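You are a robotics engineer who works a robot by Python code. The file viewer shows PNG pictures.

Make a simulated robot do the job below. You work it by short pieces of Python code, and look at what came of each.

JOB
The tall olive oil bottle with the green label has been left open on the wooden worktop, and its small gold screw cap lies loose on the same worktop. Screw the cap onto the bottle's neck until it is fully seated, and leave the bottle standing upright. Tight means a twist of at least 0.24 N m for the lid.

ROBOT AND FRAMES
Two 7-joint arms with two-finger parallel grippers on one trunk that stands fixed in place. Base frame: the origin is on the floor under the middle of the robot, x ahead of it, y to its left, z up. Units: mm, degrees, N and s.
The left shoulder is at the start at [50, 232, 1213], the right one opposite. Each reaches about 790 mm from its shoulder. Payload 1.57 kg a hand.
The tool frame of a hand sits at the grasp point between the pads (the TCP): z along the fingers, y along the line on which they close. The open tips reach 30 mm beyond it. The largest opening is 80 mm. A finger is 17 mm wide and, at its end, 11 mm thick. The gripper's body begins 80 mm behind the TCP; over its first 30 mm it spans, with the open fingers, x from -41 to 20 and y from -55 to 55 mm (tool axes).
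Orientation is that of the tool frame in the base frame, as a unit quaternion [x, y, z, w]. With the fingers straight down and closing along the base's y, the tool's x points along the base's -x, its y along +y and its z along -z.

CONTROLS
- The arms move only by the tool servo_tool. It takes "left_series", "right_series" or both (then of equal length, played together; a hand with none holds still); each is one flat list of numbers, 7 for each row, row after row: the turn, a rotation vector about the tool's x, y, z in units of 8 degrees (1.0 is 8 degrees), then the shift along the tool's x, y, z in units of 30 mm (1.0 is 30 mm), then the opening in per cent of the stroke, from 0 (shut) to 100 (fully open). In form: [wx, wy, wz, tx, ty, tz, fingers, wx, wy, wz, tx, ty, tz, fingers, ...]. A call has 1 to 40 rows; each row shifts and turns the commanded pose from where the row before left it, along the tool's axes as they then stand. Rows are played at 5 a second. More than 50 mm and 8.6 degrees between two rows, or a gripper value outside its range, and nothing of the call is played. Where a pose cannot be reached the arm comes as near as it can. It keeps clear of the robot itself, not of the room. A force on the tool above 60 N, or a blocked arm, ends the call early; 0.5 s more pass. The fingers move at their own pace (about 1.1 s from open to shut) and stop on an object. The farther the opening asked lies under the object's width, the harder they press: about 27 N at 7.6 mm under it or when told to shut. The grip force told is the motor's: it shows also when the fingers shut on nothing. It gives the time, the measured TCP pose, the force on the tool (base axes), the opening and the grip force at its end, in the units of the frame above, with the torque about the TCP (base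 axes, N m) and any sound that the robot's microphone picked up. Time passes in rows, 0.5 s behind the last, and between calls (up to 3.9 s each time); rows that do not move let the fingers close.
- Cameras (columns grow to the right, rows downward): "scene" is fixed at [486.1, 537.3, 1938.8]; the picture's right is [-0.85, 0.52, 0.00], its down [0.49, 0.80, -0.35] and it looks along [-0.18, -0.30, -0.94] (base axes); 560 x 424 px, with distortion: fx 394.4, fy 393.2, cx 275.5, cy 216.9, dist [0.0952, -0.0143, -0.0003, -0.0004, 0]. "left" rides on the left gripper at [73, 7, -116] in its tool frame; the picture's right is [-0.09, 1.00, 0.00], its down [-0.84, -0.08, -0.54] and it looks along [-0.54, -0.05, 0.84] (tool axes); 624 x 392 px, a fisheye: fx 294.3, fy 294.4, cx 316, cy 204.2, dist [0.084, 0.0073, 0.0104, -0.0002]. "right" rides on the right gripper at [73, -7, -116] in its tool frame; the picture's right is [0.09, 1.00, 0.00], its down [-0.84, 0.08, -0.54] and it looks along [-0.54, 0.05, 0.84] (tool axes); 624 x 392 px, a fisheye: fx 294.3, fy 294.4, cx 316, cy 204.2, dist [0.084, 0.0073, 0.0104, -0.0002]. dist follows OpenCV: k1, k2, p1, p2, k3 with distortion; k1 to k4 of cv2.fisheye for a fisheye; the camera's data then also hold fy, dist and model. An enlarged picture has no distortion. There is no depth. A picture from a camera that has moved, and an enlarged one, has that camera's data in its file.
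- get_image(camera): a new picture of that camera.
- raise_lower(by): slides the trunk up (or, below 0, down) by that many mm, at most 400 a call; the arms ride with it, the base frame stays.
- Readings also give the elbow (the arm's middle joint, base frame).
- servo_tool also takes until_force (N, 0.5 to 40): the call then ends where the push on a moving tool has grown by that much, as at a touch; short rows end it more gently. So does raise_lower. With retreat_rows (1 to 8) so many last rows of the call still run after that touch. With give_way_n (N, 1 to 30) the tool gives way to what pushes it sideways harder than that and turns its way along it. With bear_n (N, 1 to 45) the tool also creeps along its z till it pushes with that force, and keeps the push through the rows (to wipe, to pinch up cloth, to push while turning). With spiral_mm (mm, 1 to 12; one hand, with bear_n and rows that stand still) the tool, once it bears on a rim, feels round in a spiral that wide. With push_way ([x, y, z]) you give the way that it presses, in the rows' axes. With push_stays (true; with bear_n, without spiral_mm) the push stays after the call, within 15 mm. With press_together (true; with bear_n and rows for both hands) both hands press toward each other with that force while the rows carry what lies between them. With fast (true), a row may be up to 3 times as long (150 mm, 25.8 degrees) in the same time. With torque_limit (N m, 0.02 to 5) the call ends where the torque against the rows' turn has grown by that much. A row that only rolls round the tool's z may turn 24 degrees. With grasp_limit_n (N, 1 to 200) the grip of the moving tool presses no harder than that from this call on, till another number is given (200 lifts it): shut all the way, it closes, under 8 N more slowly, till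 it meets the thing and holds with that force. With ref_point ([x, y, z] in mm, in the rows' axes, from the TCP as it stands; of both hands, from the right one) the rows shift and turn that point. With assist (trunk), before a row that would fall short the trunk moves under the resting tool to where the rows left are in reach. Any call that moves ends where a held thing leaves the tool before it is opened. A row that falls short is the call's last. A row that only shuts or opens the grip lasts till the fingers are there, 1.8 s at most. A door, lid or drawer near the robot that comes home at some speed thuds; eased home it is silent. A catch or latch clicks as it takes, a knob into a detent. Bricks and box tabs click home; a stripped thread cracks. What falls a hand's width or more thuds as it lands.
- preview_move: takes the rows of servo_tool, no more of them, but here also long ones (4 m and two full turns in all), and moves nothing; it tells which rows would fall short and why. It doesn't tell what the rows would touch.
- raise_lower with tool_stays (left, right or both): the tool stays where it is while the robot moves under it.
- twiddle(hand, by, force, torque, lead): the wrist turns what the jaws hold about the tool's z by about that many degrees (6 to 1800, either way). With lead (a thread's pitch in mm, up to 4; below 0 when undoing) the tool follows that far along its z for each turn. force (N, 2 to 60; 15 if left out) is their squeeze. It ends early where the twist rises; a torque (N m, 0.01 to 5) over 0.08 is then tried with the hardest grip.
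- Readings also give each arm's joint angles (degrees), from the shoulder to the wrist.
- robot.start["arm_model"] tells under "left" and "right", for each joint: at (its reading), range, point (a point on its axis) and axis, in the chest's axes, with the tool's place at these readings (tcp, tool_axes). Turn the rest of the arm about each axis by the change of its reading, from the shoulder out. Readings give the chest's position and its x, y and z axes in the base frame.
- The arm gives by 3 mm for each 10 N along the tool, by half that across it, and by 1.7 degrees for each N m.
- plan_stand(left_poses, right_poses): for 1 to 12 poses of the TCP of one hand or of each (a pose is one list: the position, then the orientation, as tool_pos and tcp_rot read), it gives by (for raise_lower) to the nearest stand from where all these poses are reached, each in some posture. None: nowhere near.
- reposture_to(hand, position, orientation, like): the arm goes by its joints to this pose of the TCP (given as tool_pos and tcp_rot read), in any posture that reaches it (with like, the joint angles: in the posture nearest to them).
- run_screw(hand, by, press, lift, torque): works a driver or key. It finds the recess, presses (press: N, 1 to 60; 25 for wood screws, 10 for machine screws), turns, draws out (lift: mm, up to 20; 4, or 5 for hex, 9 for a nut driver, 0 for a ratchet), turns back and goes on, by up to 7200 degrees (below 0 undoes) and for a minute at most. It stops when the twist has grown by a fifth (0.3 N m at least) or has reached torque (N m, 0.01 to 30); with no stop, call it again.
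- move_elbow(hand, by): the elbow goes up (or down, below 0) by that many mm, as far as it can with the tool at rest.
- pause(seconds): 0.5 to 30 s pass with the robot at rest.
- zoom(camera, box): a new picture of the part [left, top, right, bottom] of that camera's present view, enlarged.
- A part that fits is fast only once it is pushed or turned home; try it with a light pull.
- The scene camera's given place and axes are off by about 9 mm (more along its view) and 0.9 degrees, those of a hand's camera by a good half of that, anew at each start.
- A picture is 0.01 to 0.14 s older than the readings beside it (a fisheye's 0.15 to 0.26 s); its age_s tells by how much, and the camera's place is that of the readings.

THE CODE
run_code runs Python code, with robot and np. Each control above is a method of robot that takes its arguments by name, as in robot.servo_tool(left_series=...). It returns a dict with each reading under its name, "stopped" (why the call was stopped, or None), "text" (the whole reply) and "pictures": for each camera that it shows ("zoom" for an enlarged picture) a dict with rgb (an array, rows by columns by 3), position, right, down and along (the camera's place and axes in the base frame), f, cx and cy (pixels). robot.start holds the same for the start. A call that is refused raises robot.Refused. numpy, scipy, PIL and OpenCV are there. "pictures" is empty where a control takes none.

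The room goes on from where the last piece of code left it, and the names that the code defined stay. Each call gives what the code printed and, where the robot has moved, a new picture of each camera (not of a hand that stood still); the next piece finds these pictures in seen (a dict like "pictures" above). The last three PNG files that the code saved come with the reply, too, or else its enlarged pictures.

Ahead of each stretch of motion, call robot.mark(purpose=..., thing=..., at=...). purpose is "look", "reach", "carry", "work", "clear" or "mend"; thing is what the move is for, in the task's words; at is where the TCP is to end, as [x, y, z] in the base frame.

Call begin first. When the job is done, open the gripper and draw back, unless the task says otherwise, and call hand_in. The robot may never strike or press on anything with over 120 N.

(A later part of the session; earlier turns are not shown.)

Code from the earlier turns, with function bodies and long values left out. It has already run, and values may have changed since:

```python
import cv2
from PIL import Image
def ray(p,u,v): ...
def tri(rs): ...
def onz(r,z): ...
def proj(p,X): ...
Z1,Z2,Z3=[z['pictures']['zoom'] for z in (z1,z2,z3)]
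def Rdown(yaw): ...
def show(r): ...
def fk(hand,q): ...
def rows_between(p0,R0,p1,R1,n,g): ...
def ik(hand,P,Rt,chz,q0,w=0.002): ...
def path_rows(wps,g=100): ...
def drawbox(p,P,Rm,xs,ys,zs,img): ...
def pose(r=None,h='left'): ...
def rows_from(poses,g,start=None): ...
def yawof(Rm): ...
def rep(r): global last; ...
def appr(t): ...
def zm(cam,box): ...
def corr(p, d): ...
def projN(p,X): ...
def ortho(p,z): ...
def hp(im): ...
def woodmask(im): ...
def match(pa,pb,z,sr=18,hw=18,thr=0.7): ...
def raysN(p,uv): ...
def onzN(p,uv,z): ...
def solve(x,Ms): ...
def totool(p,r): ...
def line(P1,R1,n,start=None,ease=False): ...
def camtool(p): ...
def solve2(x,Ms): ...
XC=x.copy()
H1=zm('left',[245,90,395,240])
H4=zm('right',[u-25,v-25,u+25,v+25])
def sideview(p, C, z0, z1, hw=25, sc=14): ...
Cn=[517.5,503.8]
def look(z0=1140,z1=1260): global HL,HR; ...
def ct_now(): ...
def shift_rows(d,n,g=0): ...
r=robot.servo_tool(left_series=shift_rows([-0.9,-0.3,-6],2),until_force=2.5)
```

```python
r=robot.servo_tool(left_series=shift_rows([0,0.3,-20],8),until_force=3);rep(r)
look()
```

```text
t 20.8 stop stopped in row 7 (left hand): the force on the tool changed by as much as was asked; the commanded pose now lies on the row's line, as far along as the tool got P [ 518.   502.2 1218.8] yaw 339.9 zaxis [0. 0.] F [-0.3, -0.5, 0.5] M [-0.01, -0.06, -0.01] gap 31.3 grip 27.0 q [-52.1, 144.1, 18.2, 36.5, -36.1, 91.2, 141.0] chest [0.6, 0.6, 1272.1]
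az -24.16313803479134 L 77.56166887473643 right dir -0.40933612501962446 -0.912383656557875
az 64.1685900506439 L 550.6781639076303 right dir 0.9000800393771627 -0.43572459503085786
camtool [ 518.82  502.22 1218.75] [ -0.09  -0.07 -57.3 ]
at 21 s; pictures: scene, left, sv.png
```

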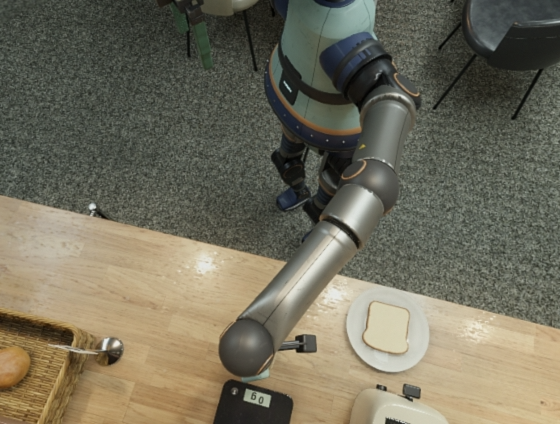

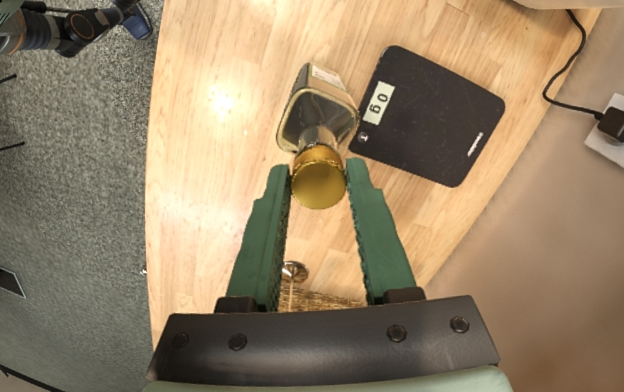

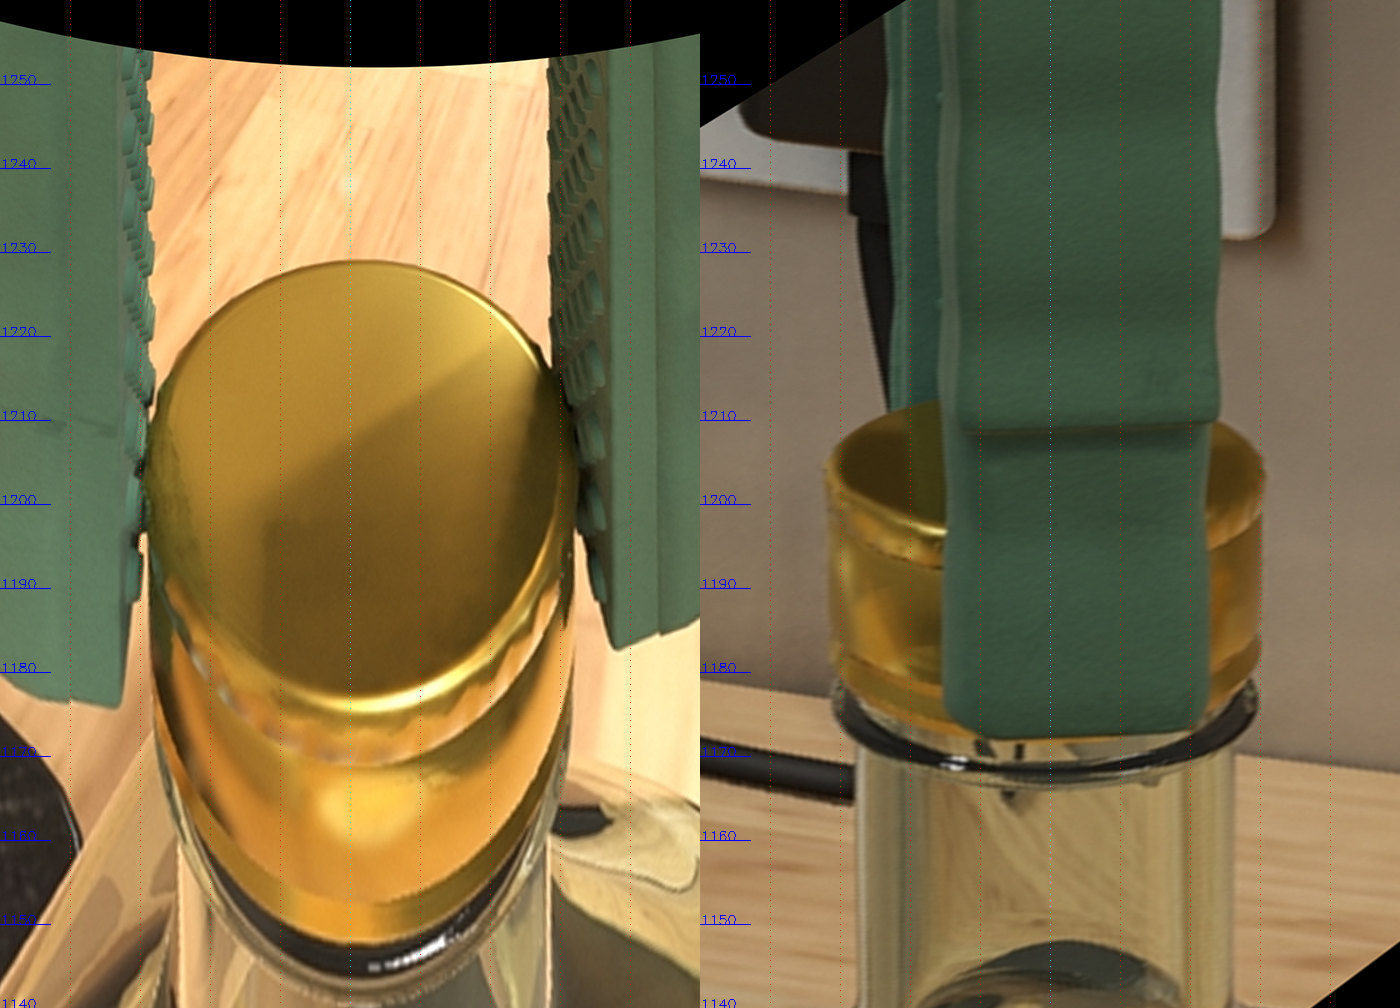

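```python
def bottlepic():
    return zm('right',[480,145,590,255])
BP0=bottlepic()
def lookb():
    global BP
    look();BP=bottlepic();Image.fromarray(np.hstack([BP0['rgb'],BP['rgb']])).save('bp.png')
def turn_rows(deg,n,g=0): return [0,0,deg/n/8,0,0,0,g]*n
print(robot.preview_move(left_series=turn_rows(300,25))['text'])
robot.mark(purpose='work',thing='gold screw cap',at=[518,502.5,1214])
r=robot.servo_tool(left_series=turn_rows(150,13),bear_n=8,torque_limit=0.16);rep(r);print(r['text'])
lookb()
```

```text
every row is in reach
t 23.8 stop None P [ 519.1  502.4 1216.3] yaw 190.1 zaxis [ 0.24 -0.09] F [1.1, 0.9, 7.5] M [-0.03, 0.02, 0.05] gap 31.3 grip 26.6 q [-53.9, 140.2, 31.1, 37.4, -47.8, 93.2, -5.4] chest [0.2, 0.5, 1272.1]
time_s: 23.8
left_tool_pos: [519.1, 502.4, 1216.3]
left_tcp_rot: [0.996, 0.088, 0.002, 0.001]
left_force: [1.1, 0.9, 7.5]
left_moment: [-0.03, 0.02, 0.05]
left_finger_gap: 31.3
left_grip_force: 26.6
left_joint angles: [-53.9, 140.2, 31.1, 37.4, -47.8, 93.2, -5.4]
left_elbow: [247.7, 412.8, 1396.3]
right_tool_pos: [346.9, 16.4, 1423.1]
right_tcp_rot: [0.001, 1.0, 0.001, 0.001]
right_force: [0.3, 0.7, 0.1]
right_moment: [0.01, -0.02, -0.02]
right_finger_gap: 80.0
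right_grip_force: 0.1
right_joint angles: [140.2, -0.2, -89.7, 56.9, -44.9, 114.8, -112.3]
right_elbow: [238.9, -211.5, 1499.0]
left joints allow a turn about the tool's z of: [170.0, -180.0]
trunk travel left (down, up): [-441.0, 1.0]
chest position: [0.2, 0.5, 1272.1]
chest axes: [[1.0, 0.0, 0.0005], [0.0, 1.0, 0.0003], [-0.0005, -0.0003, 1.0]]
az -175.20295870318702 L 78.17614699370664 right dir -0.083626385214203 0.9964971789704202
az 64.2402321558975 L 549.5689603314842 right dir 0.9006241615546131 -0.4345988030632967
camtool [ 516.91  502.14 1216.75] [  0.28  -0.07 -57.3 ]
at 24 s; pictures: scene, left, sv.png, bp.png
```

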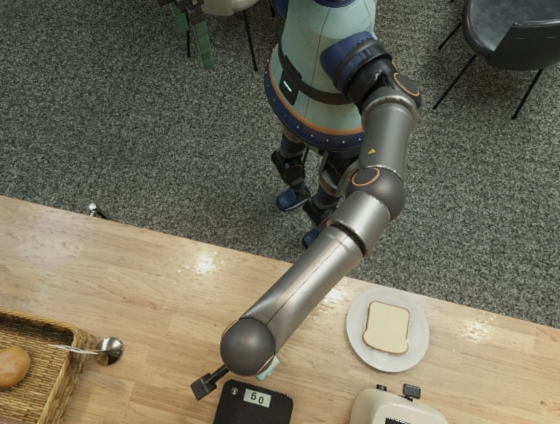

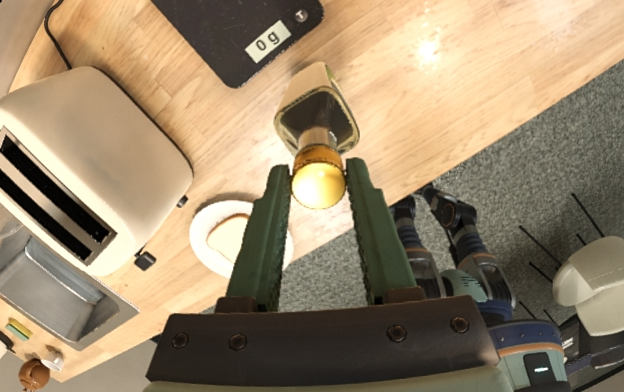

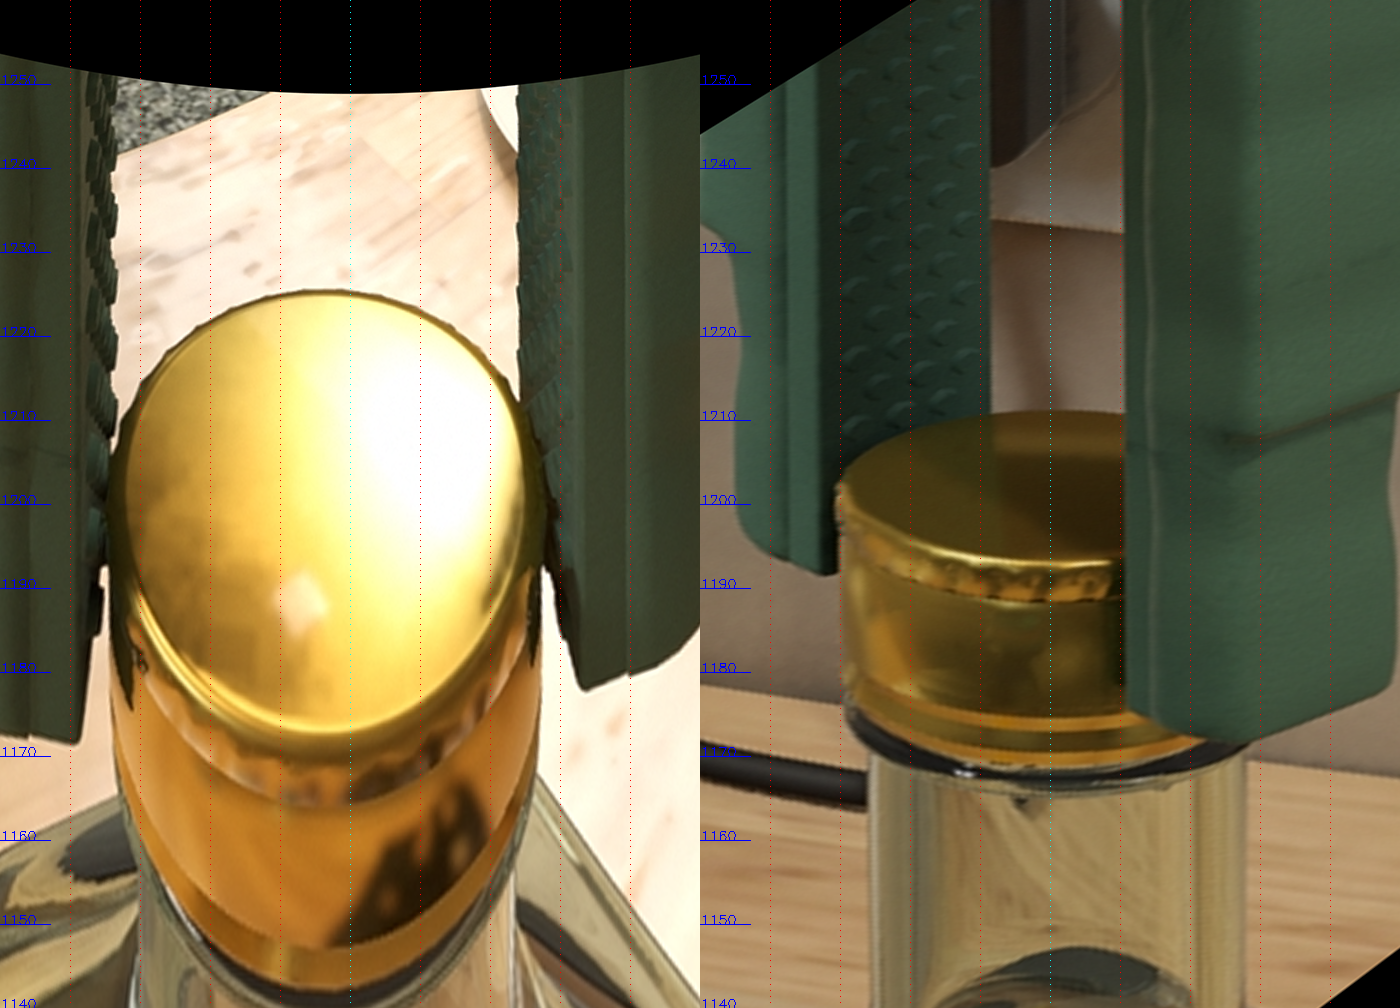

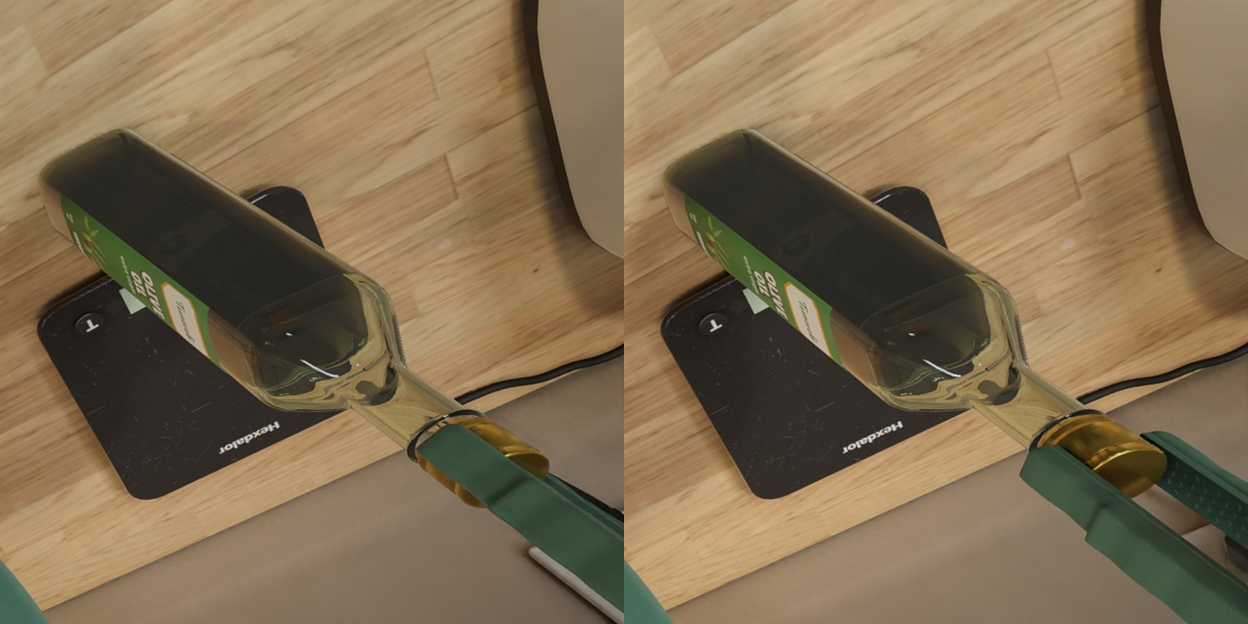

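```python
r=robot.servo_tool(left_series=turn_rows(156,19),bear_n=15,torque_limit=0.2);rep(r);print(r['text'])
lookb()
```

```text
t 28.9 stop None P [ 516.1  501.2 1215.7] yaw 34.2 zaxis [ 0.4  -0.12] F [0.5, 1.2, 14.6] M [0.23, 0.09, 0.18] gap 31.3 grip 26.8 q [-56.2, 137.6, 41.5, 37.8, -56.4, 95.2, -159.3] chest [0.1, -1.8, 1272.6]
time_s: 28.9
left_tool_pos: [516.1, 501.2, 1215.7]
left_tcp_rot: [-0.294, 0.956, -0.002, 0.003]
left_force: [0.5, 1.2, 14.6]
left_moment: [0.23, 0.09, 0.18]
left_finger_gap: 31.3
left_grip_force: 26.8
left_joint angles: [-56.2, 137.6, 41.5, 37.8, -56.4, 95.2, -159.3]
left_elbow: [244.9, 421.6, 1384.6]
right_tool_pos: [346.6, 16.8, 1423.6]
right_tcp_rot: [0.001, 1.0, 0.001, 0.001]
right_force: [-0.2, -0.2, 1.6]
right_moment: [-0.01, 0.02, 0.01]
right_finger_gap: 80.0
right_grip_force: 0.0
right_joint angles: [140.2, -0.2, -89.7, 56.9, -44.9, 114.8, -112.3]
right_elbow: [238.9, -211.5, 1499.0]
left joints allow a turn about the tool's z of: [10.0, -340.0]
trunk travel left (down, up): [-441.0, 1.0]
chest position: [0.1, -1.8, 1272.6]
chest axes: [[1.0, 0.0, 0.0013], [0.0, 1.0, 0.0011], [-0.0013, -0.0011, 1.0]]
az 29.639528066190223 L 81.06010611193003 right dir 0.4945416091087573 -0.869153954636416
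az 63.90323613839628 L 551.1435044437733 right dir 0.8980524226512533 -0.4398884474161771
camtool [ 516.72  502.98 1215.27] [  0.3   -0.12 -57.3 ]
at 29 s; pictures: scene, left, sv.png, bp.png
```

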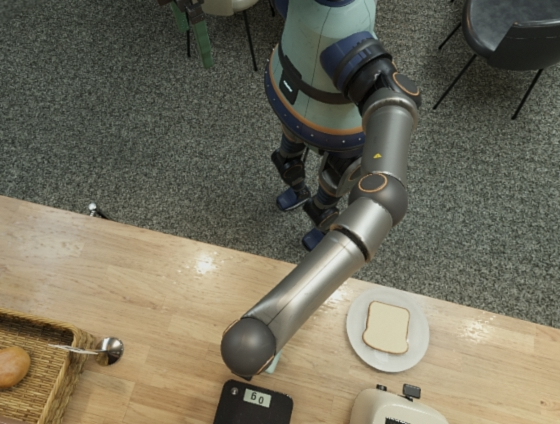

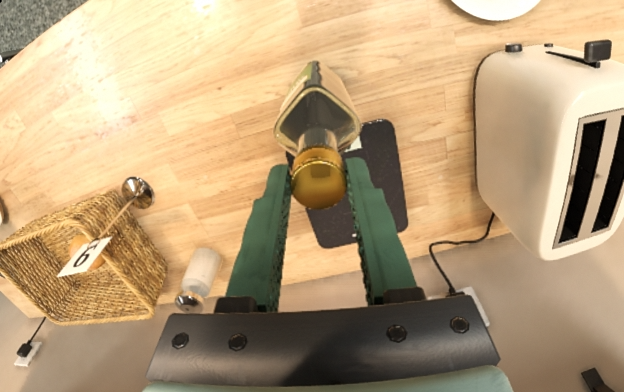

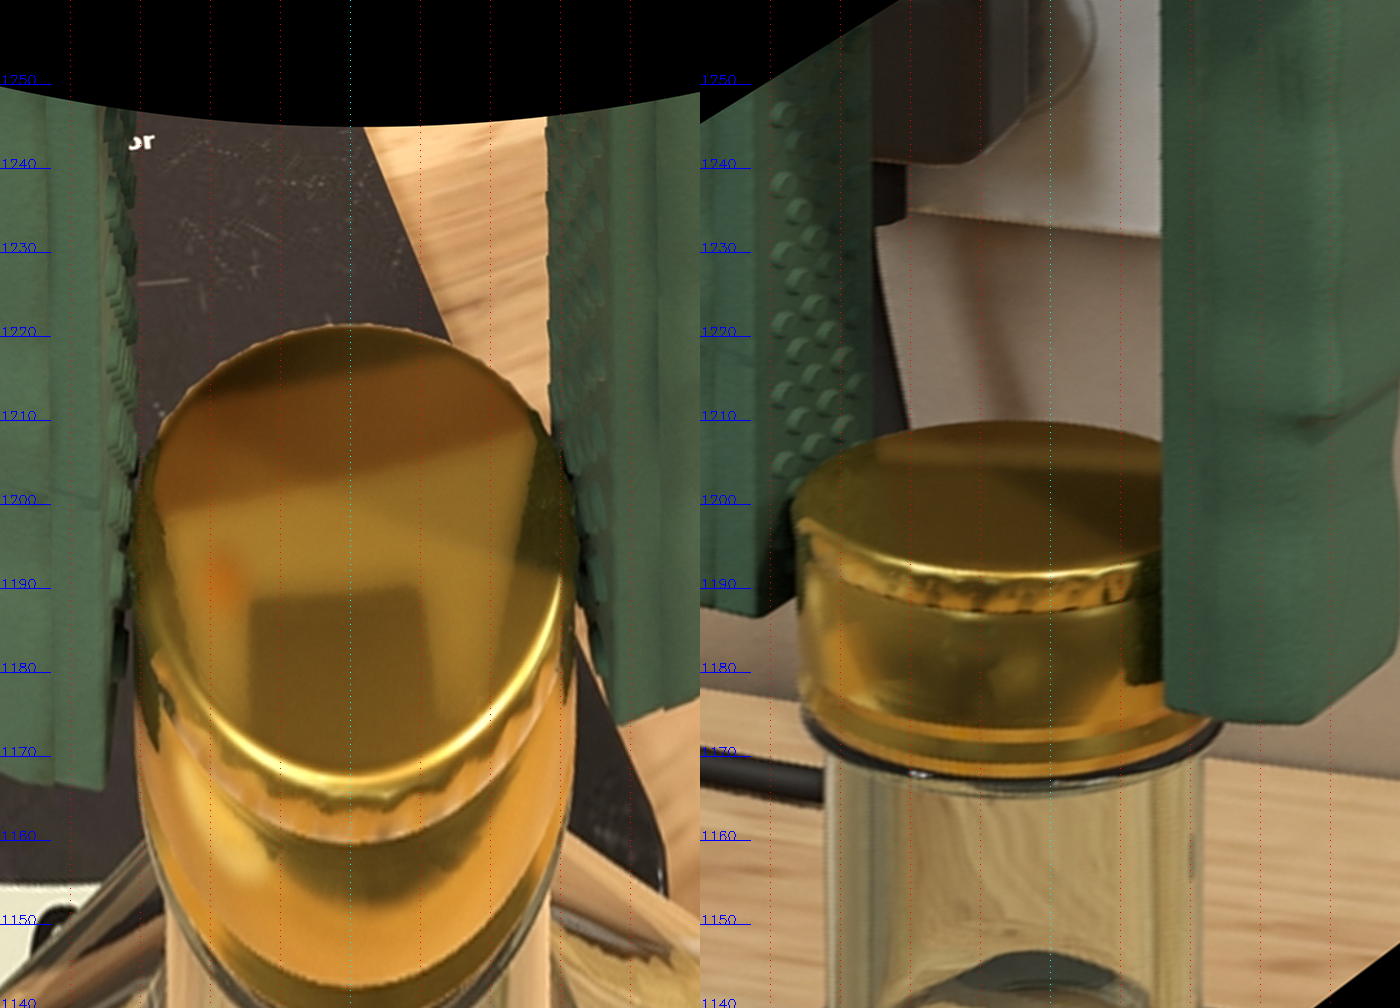

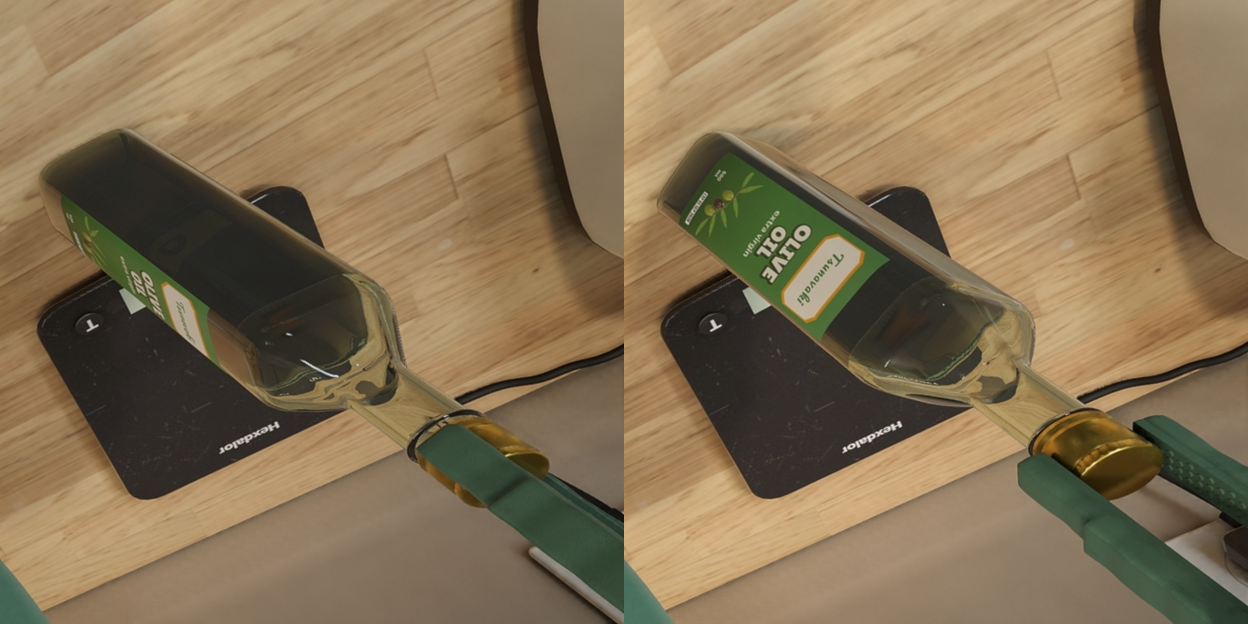

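```python
r=robot.pause(seconds=0.5);rep(r);print(r['left_mean force'])
def topview(p,z,C=(517.5,503.5),hw=55,sc=6):
    a,b=np.meshgrid(np.arange(-hw*sc,hw*sc)/sc,-np.arange(-hw*sc,hw*sc)/sc)
    uv=projN(p,np.stack([C[0]+a,C[1]+b,a*0+z],-1)).astype(np.float32)
    return cv2.remap(p['rgb'],uv[...,0],uv[...,1],cv2.INTER_CUBIC)
T1=zm('left',[245,40,395,190])
Image.fromarray(np.hstack([topview(corr(Z1,XC[12:18]),1110),topview(corr(T1,XC[:6]),1110)])).save('tv.png')
def face(p,az,sc=4,w=28.5):
    n=np.array([np.cos(np.radians(az)),np.sin(np.radians(az))]);t=np.array([-n[1],n[0]])
    a,z=np.meshgrid(np.arange(-22*sc,22*sc)/sc,1060-np.arange(110*sc)/sc)
    uv=projN(p,np.stack([517.5+w*n[0]+a*t[0],503.6+w*n[1]+a*t[1],z],-1)).astype(np.float32)
    return cv2.remap(p['rgb'],uv[...,0],uv[...,1],cv2.INTER_CUBIC)
def label_az(p,uv,w=28.5):
    o,d=ray(corr(p,XC[6:12]),*uv);o2=o[:2]-[517.5,503.6];d2=d[:2]
    A=d2@d2;B=o2@d2;t=(-B-np.sqrt(B*B-A*(o2@o2-w*w)))/A;X=o2+t*d2
    return np.degrees(np.arctan2(X[1],X[0])),o[2]+t*d[2]
print(label_az(BP,(821-624,279)));print(label_az(BP0,(183,312)))
```

```text
t 29.4 stop None P [ 516.2  501.1 1215.7] yaw 34.2 zaxis [ 0.4  -0.12] F [-0.3, 0.7, 13.3] M [0.11, 0.03, 0.12] gap 31.3 grip 27.3 q [-56.2, 137.6, 41.5, 37.9, -56.4, 95.2, -159.3] chest [0.2, -1.8, 1272.6]
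[-0.24, 0.93, 14.3]
(np.float64(-103.75837698221663), np.float64(1052.4666195774278))
(np.float64(-54.167987938157296), np.float64(1050.051927080271))
at 29 s; pictures: scene, tv.png
```

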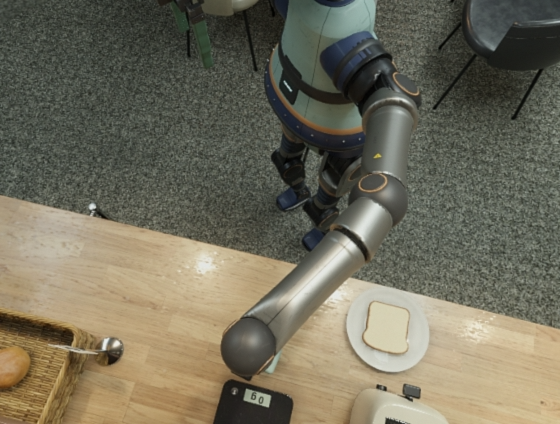

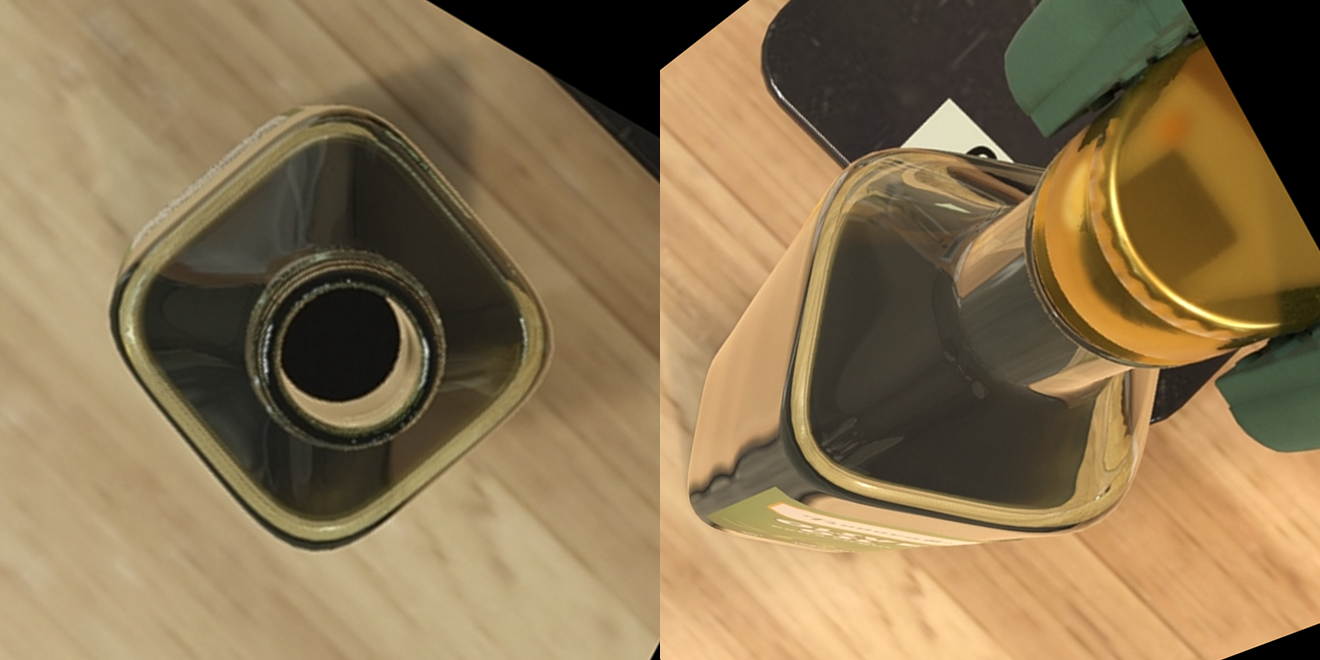

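```python
robot.mark(purpose='work',thing='gold screw cap',at=[517,502.5,1216])
rows=[0,0,0,0,0,-3/30,0, 0,0,-2/8,0,0,-2.3/30,0]+turn_rows(-66,6)
r=robot.servo_tool(left_series=rows);rep(r)
lookb()
T2=zm('left',[245,40,395,190])
Image.fromarray(np.hstack([T1['rgb'],T2['rgb']])).save('tv.png')
```

```text
t 31.3 stop None P [ 517.9  503.9 1215.6] yaw 101.6 zaxis [0.16 0.02] F [-0.5, 0.0, 5.7] M [0.05, -0.22, -0.07] gap 31.3 grip 26.8 q [-54.5, 139.7, 33.1, 37.3, -49.4, 93.5, -93.5] chest [0.1, -0.7, 1271.9]
az 96.54209331657562 L 80.42677950097703 right dir 0.9934884208893028 0.11393312757437875
az 64.09360997153223 L 551.4791769926171 right dir 0.8995090581520039 -0.43690211066381324
camtool [ 516.74  502.88 1215.36] [  0.11   0.05 -57.3 ]
at 31 s; pictures: scene, left, sv.png, bp.png, tv.png
```

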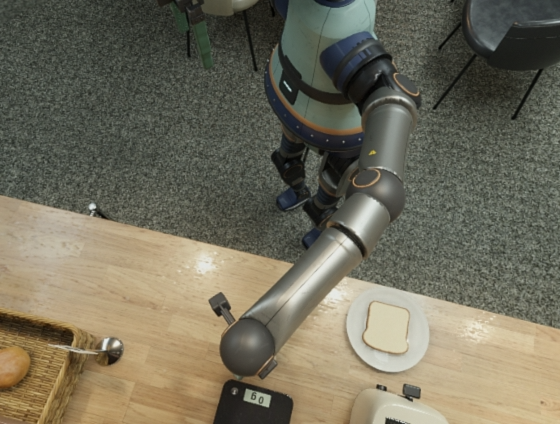

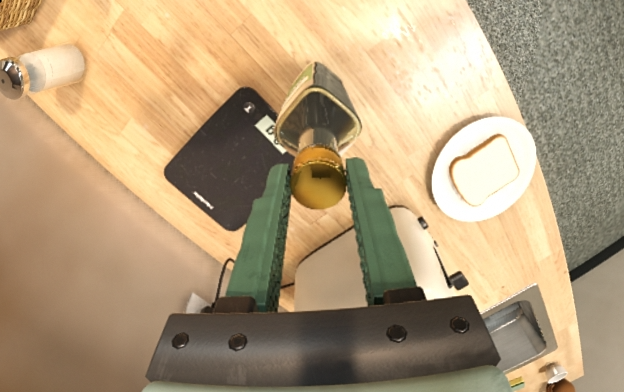

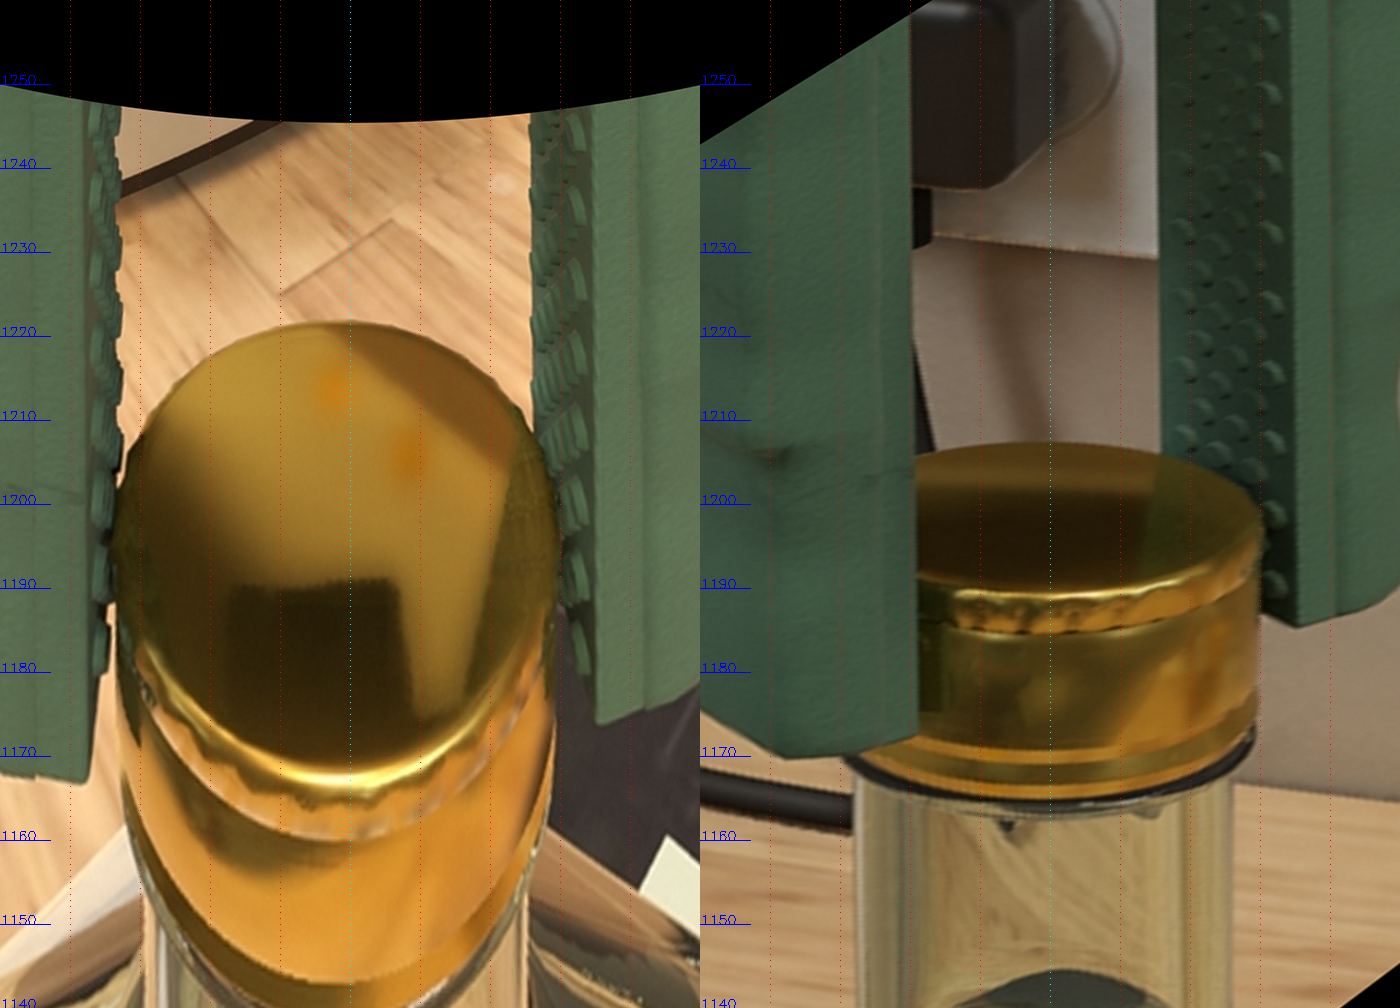

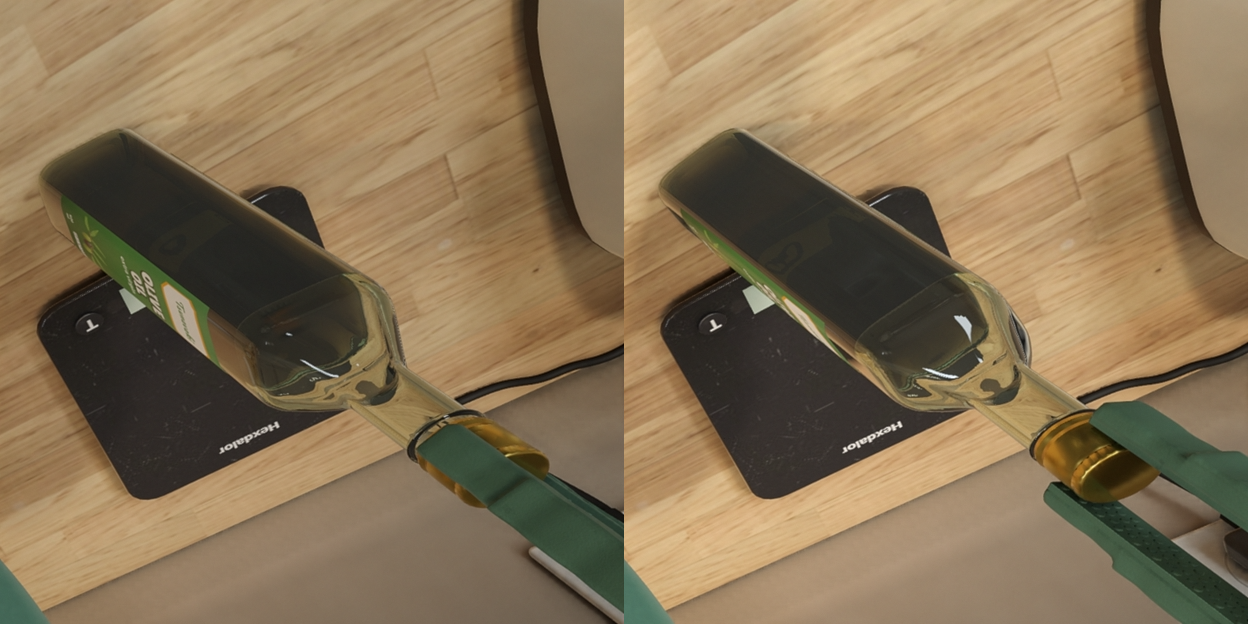

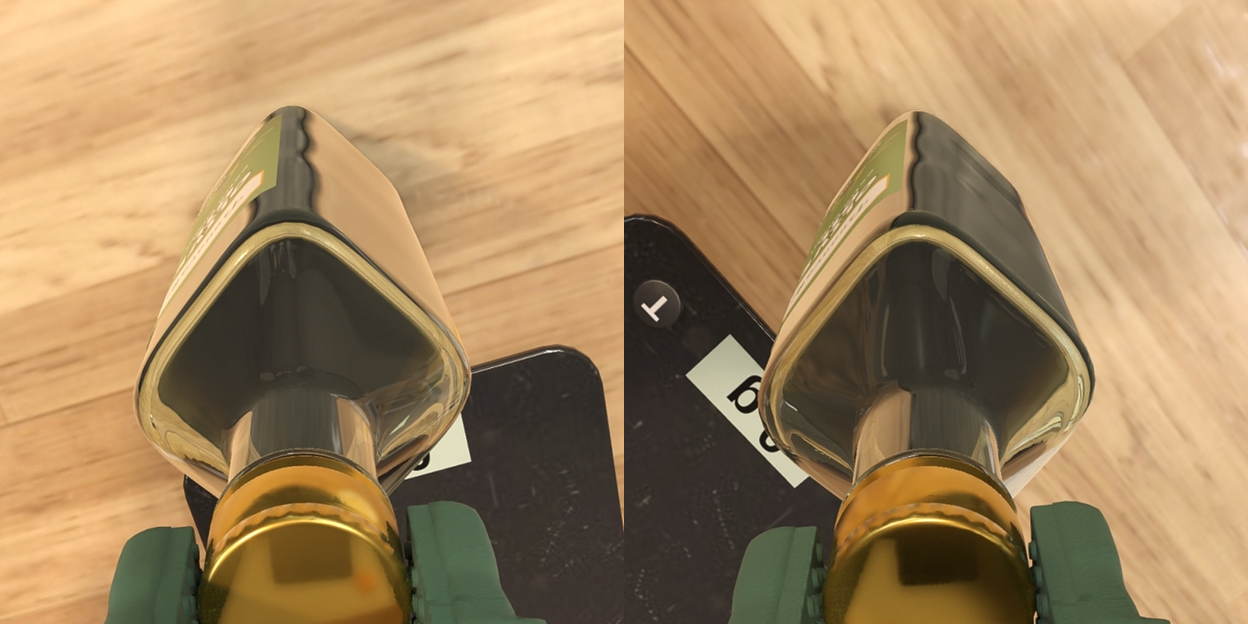

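```python
rows=[0,0,0,0,0,0,0]*3+turn_rows(24,9)
r=robot.servo_tool(left_series=rows,bear_n=35,torque_limit=0.45);rep(r);print(r['text'])
lookb()
T3=zm('left',[245,40,395,190])
Image.fromarray(np.hstack([T2['rgb'],T3['rgb']])).save('tv.png')
```

```text
t 34.8 stop None P [ 516.5  497.1 1213.2] yaw 78.9 zaxis [0.57 0.03] F [-1.9, -1.8, 34.4] M [-0.1, 0.1, 0.26] gap 31.6 grip 26.8 q [-54.6, 138.8, 34.8, 39.0, -50.9, 92.8, -115.1] chest [-3.4, -2.9, 1272.6]
time_s: 34.8
left_tool_pos: [516.5, 497.1, 1213.2]
left_tcp_rot: [-0.635, 0.772, -0.003, 0.004]
left_force: [-1.9, -1.8, 34.4]
left_moment: [-0.1, 0.1, 0.26]
left_finger_gap: 31.6
left_grip_force: 26.8
left_joint angles: [-54.6, 138.8, 34.8, 39.0, -50.9, 92.8, -115.1]
left_elbow: [249.1, 417.7, 1392.2]
right_tool_pos: [343.7, 13.5, 1422.0]
right_tcp_rot: [0.0, 1.0, 0.003, 0.002]
right_force: [0.1, -1.3, 0.5]
right_moment: [0.01, 0.0, -0.01]
right_finger_gap: 80.0
right_grip_force: 0.0
right_joint angles: [140.2, -0.1, -89.7, 57.0, -44.9, 114.8, -112.3]
right_elbow: [238.9, -211.5, 1499.0]
left joints allow a turn about the tool's z of: [60.0, -290.0]
trunk travel left (down, up): [-441.0, 1.0]
chest position: [-3.4, -2.9, 1272.6]
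chest axes: [[1.0, 0.0, 0.0031], [0.0, 1.0, 0.0033], [-0.0031, -0.0033, 1.0]]
az 73.79867341417021 L 85.61770669611285 right dir 0.9602872258574128 -0.2790133399231556
az 63.91545072570854 L 554.087966688484 right dir 0.8981461797587665 -0.4396969863266445
camtool [ 516.31  498.2  1213.85] [  0.62   0.01 -57.3 ]
at 35 s; pictures: scene, right, left, sv.png, bp.png, tv.png
```

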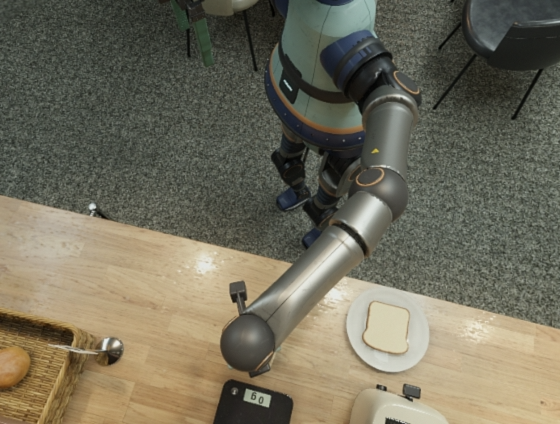

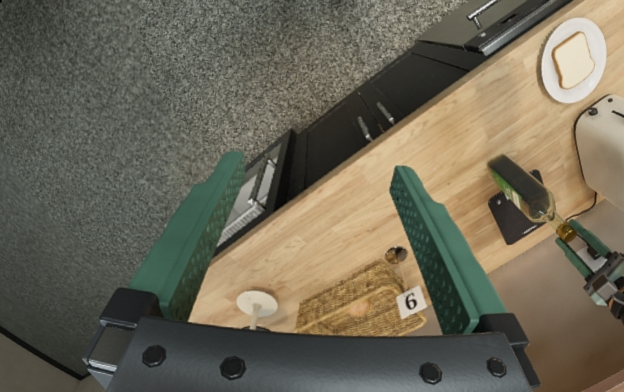

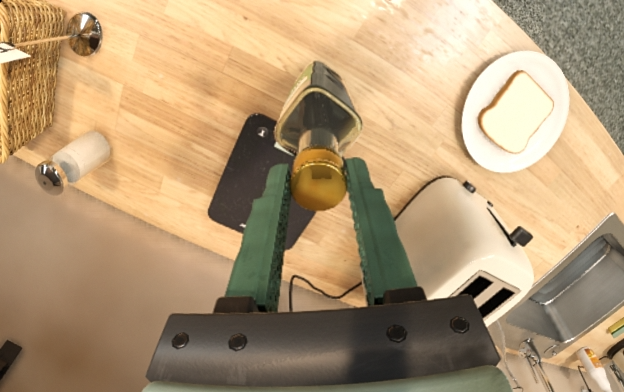

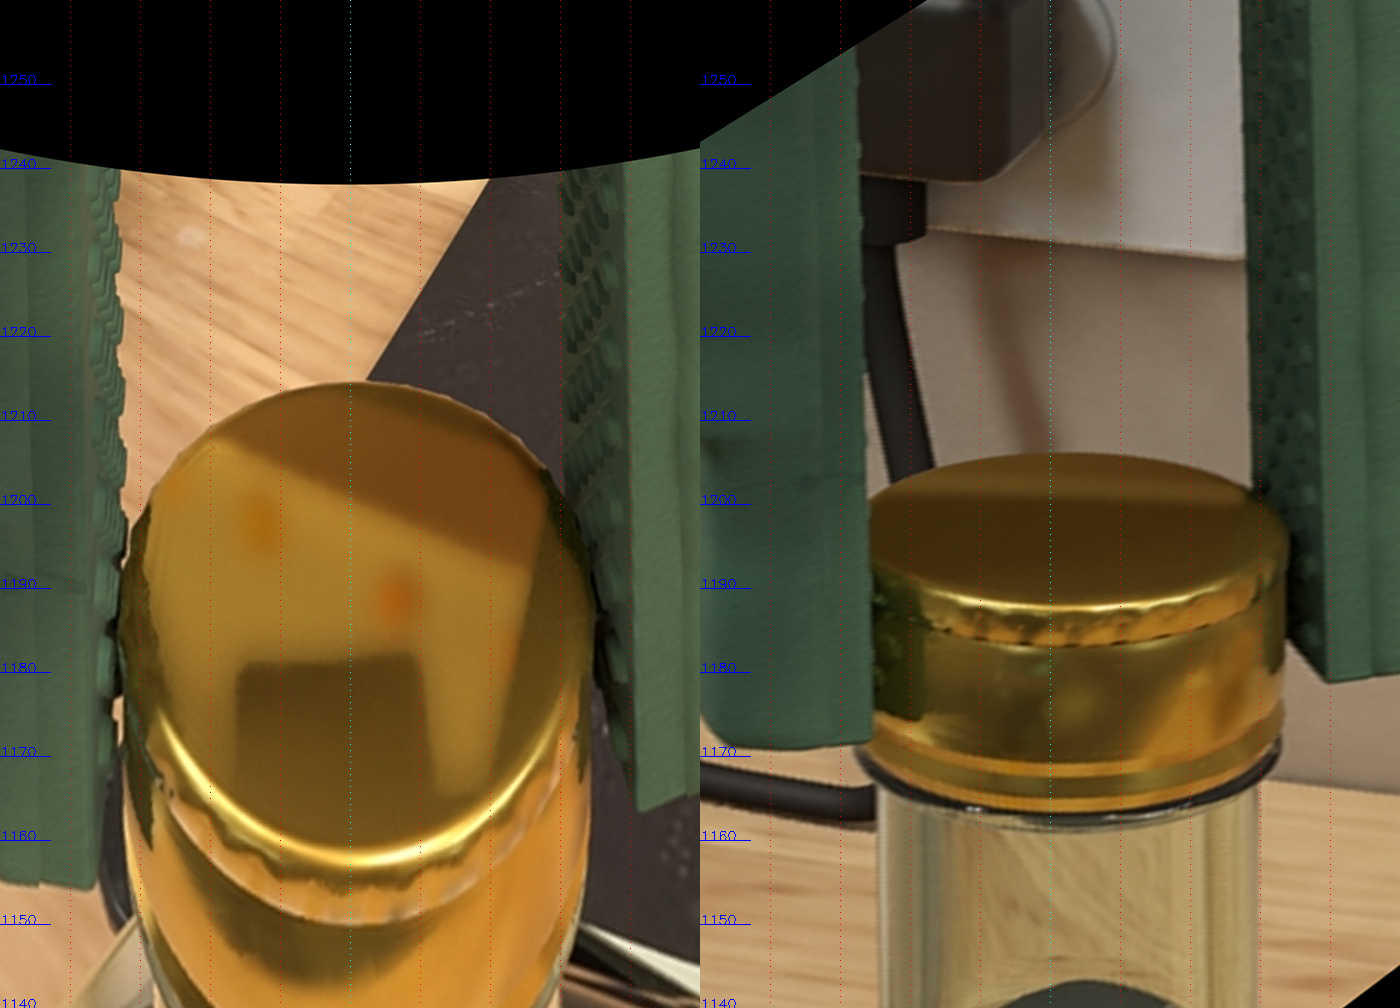

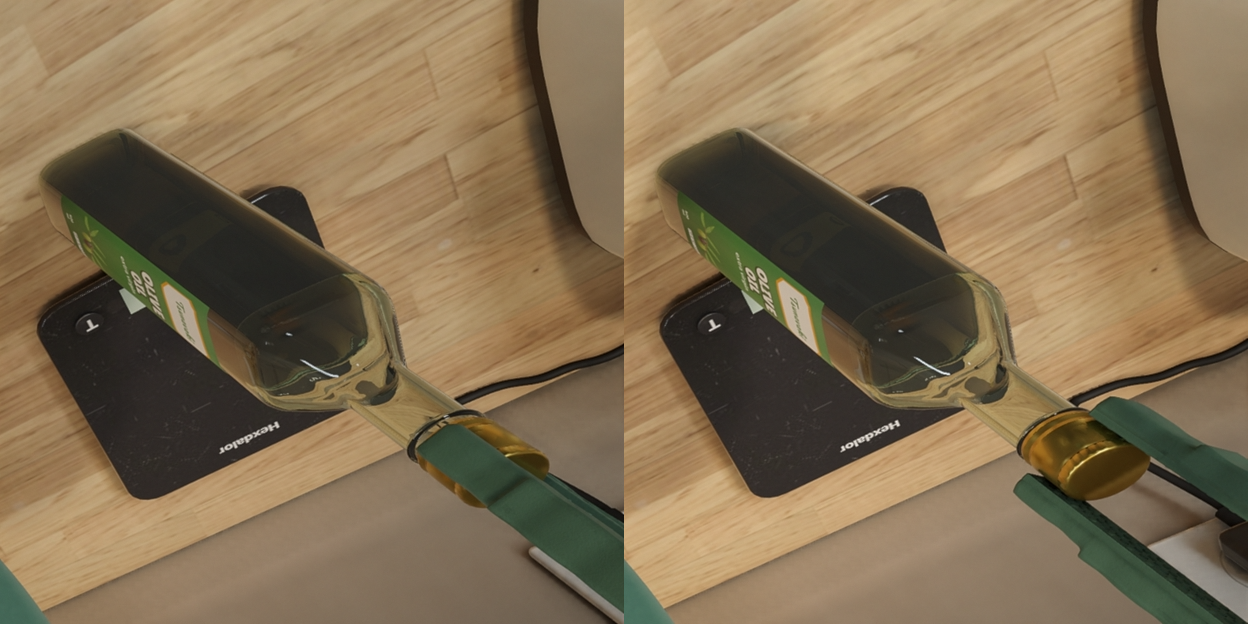

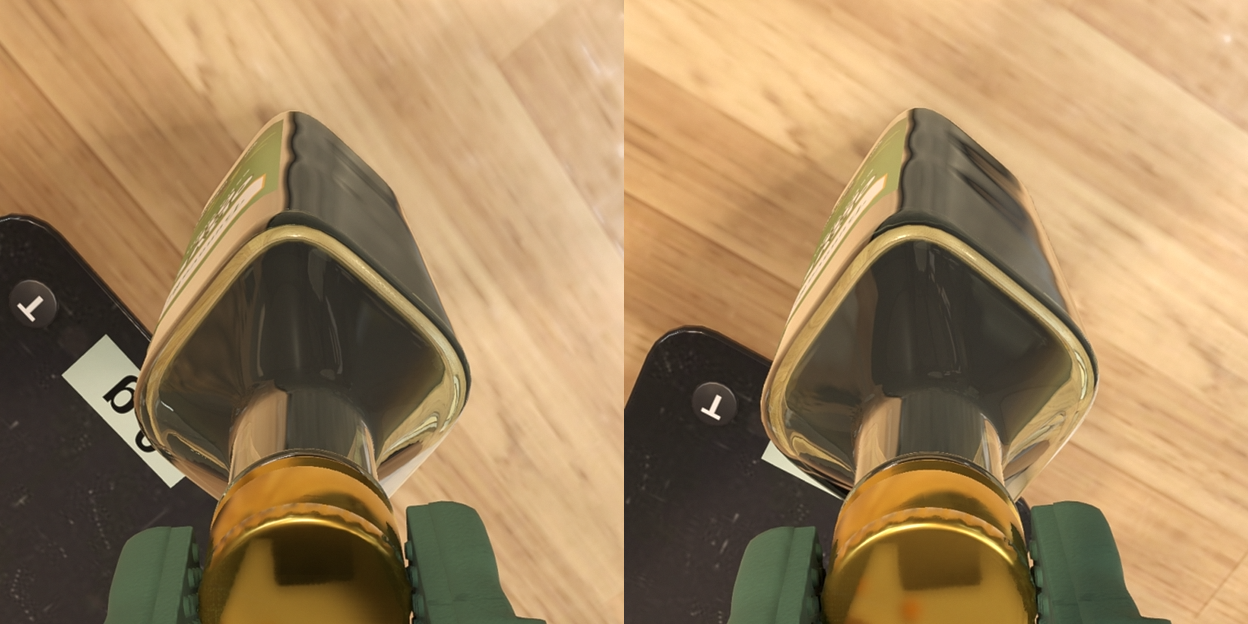

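```python
for i in range(4):
    r=robot.pause(seconds=0.5);last=r;print(r['time_s'],r['left_moment'],r['left_mean force'],r['left_tool_pos'],r['right_moment'])
```

```text
35.3 [0.0, 0.12, 0.23] [-1.2, -2.72, 33.73] [516.4, 497.3, 1213.1] [0.01, -0.02, -0.02]
35.8 [0.04, 0.1, 0.2] [-1.33, -2.63, 32.71] [516.3, 497.3, 1213.1] [0.0, 0.04, 0.02]
36.3 [0.1, 0.09, 0.09] [-1.37, -2.38, 33.5] [516.3, 497.4, 1213.1] [-0.01, 0.02, -0.01]
36.8 [0.08, 0.08, 0.09] [-1.07, -2.81, 33.4] [516.3, 497.4, 1213.0] [0.03, -0.02, -0.01]
at 37 s; pictures: scene
```

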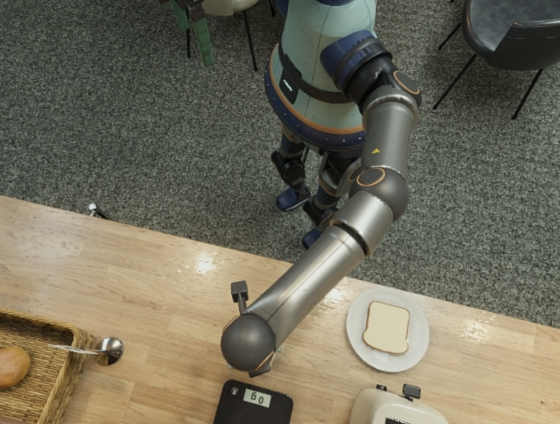

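```python
for i in range(4):
    r=robot.pause(seconds=0.5);last=r;print(r['time_s'],r['left_moment'],r['left_mean force'],r['left_tool_pos'],r['right_moment'])
rep(r)
```

```text
37.3 [0.08, 0.07, 0.05] [-1.4, -2.45, 33.24] [516.3, 497.4, 1213.0] [0.0, -0.01, -0.01]
37.8 [0.08, 0.08, 0.08] [-1.5, -2.45, 33.02] [516.3, 497.4, 1213.0] [0.03, -0.03, -0.02]
38.3 [0.08, 0.12, 0.04] [-1.61, -2.52, 32.73] [516.3, 497.4, 1213.0] [0.01, 0.0, 0.0]
38.8 [0.1, 0.13, 0.07] [-1.53, -2.66, 32.87] [516.2, 497.4, 1213.0] [0.01, 0.01, 0.0]
t 38.8 stop None P [ 516.2  497.4 1213. ] yaw 78.1 zaxis [0.73 0.  ] F [-0.9, -1.8, 32.2] M [0.1, 0.13, 0.07] gap 31.7 grip 27.0 q [-54.4, 138.6, 34.8, 39.4, -51.1, 92.6, -115.7] chest [-3.3, -2.7, 1272.5]
at 39 s; pictures: scene
```

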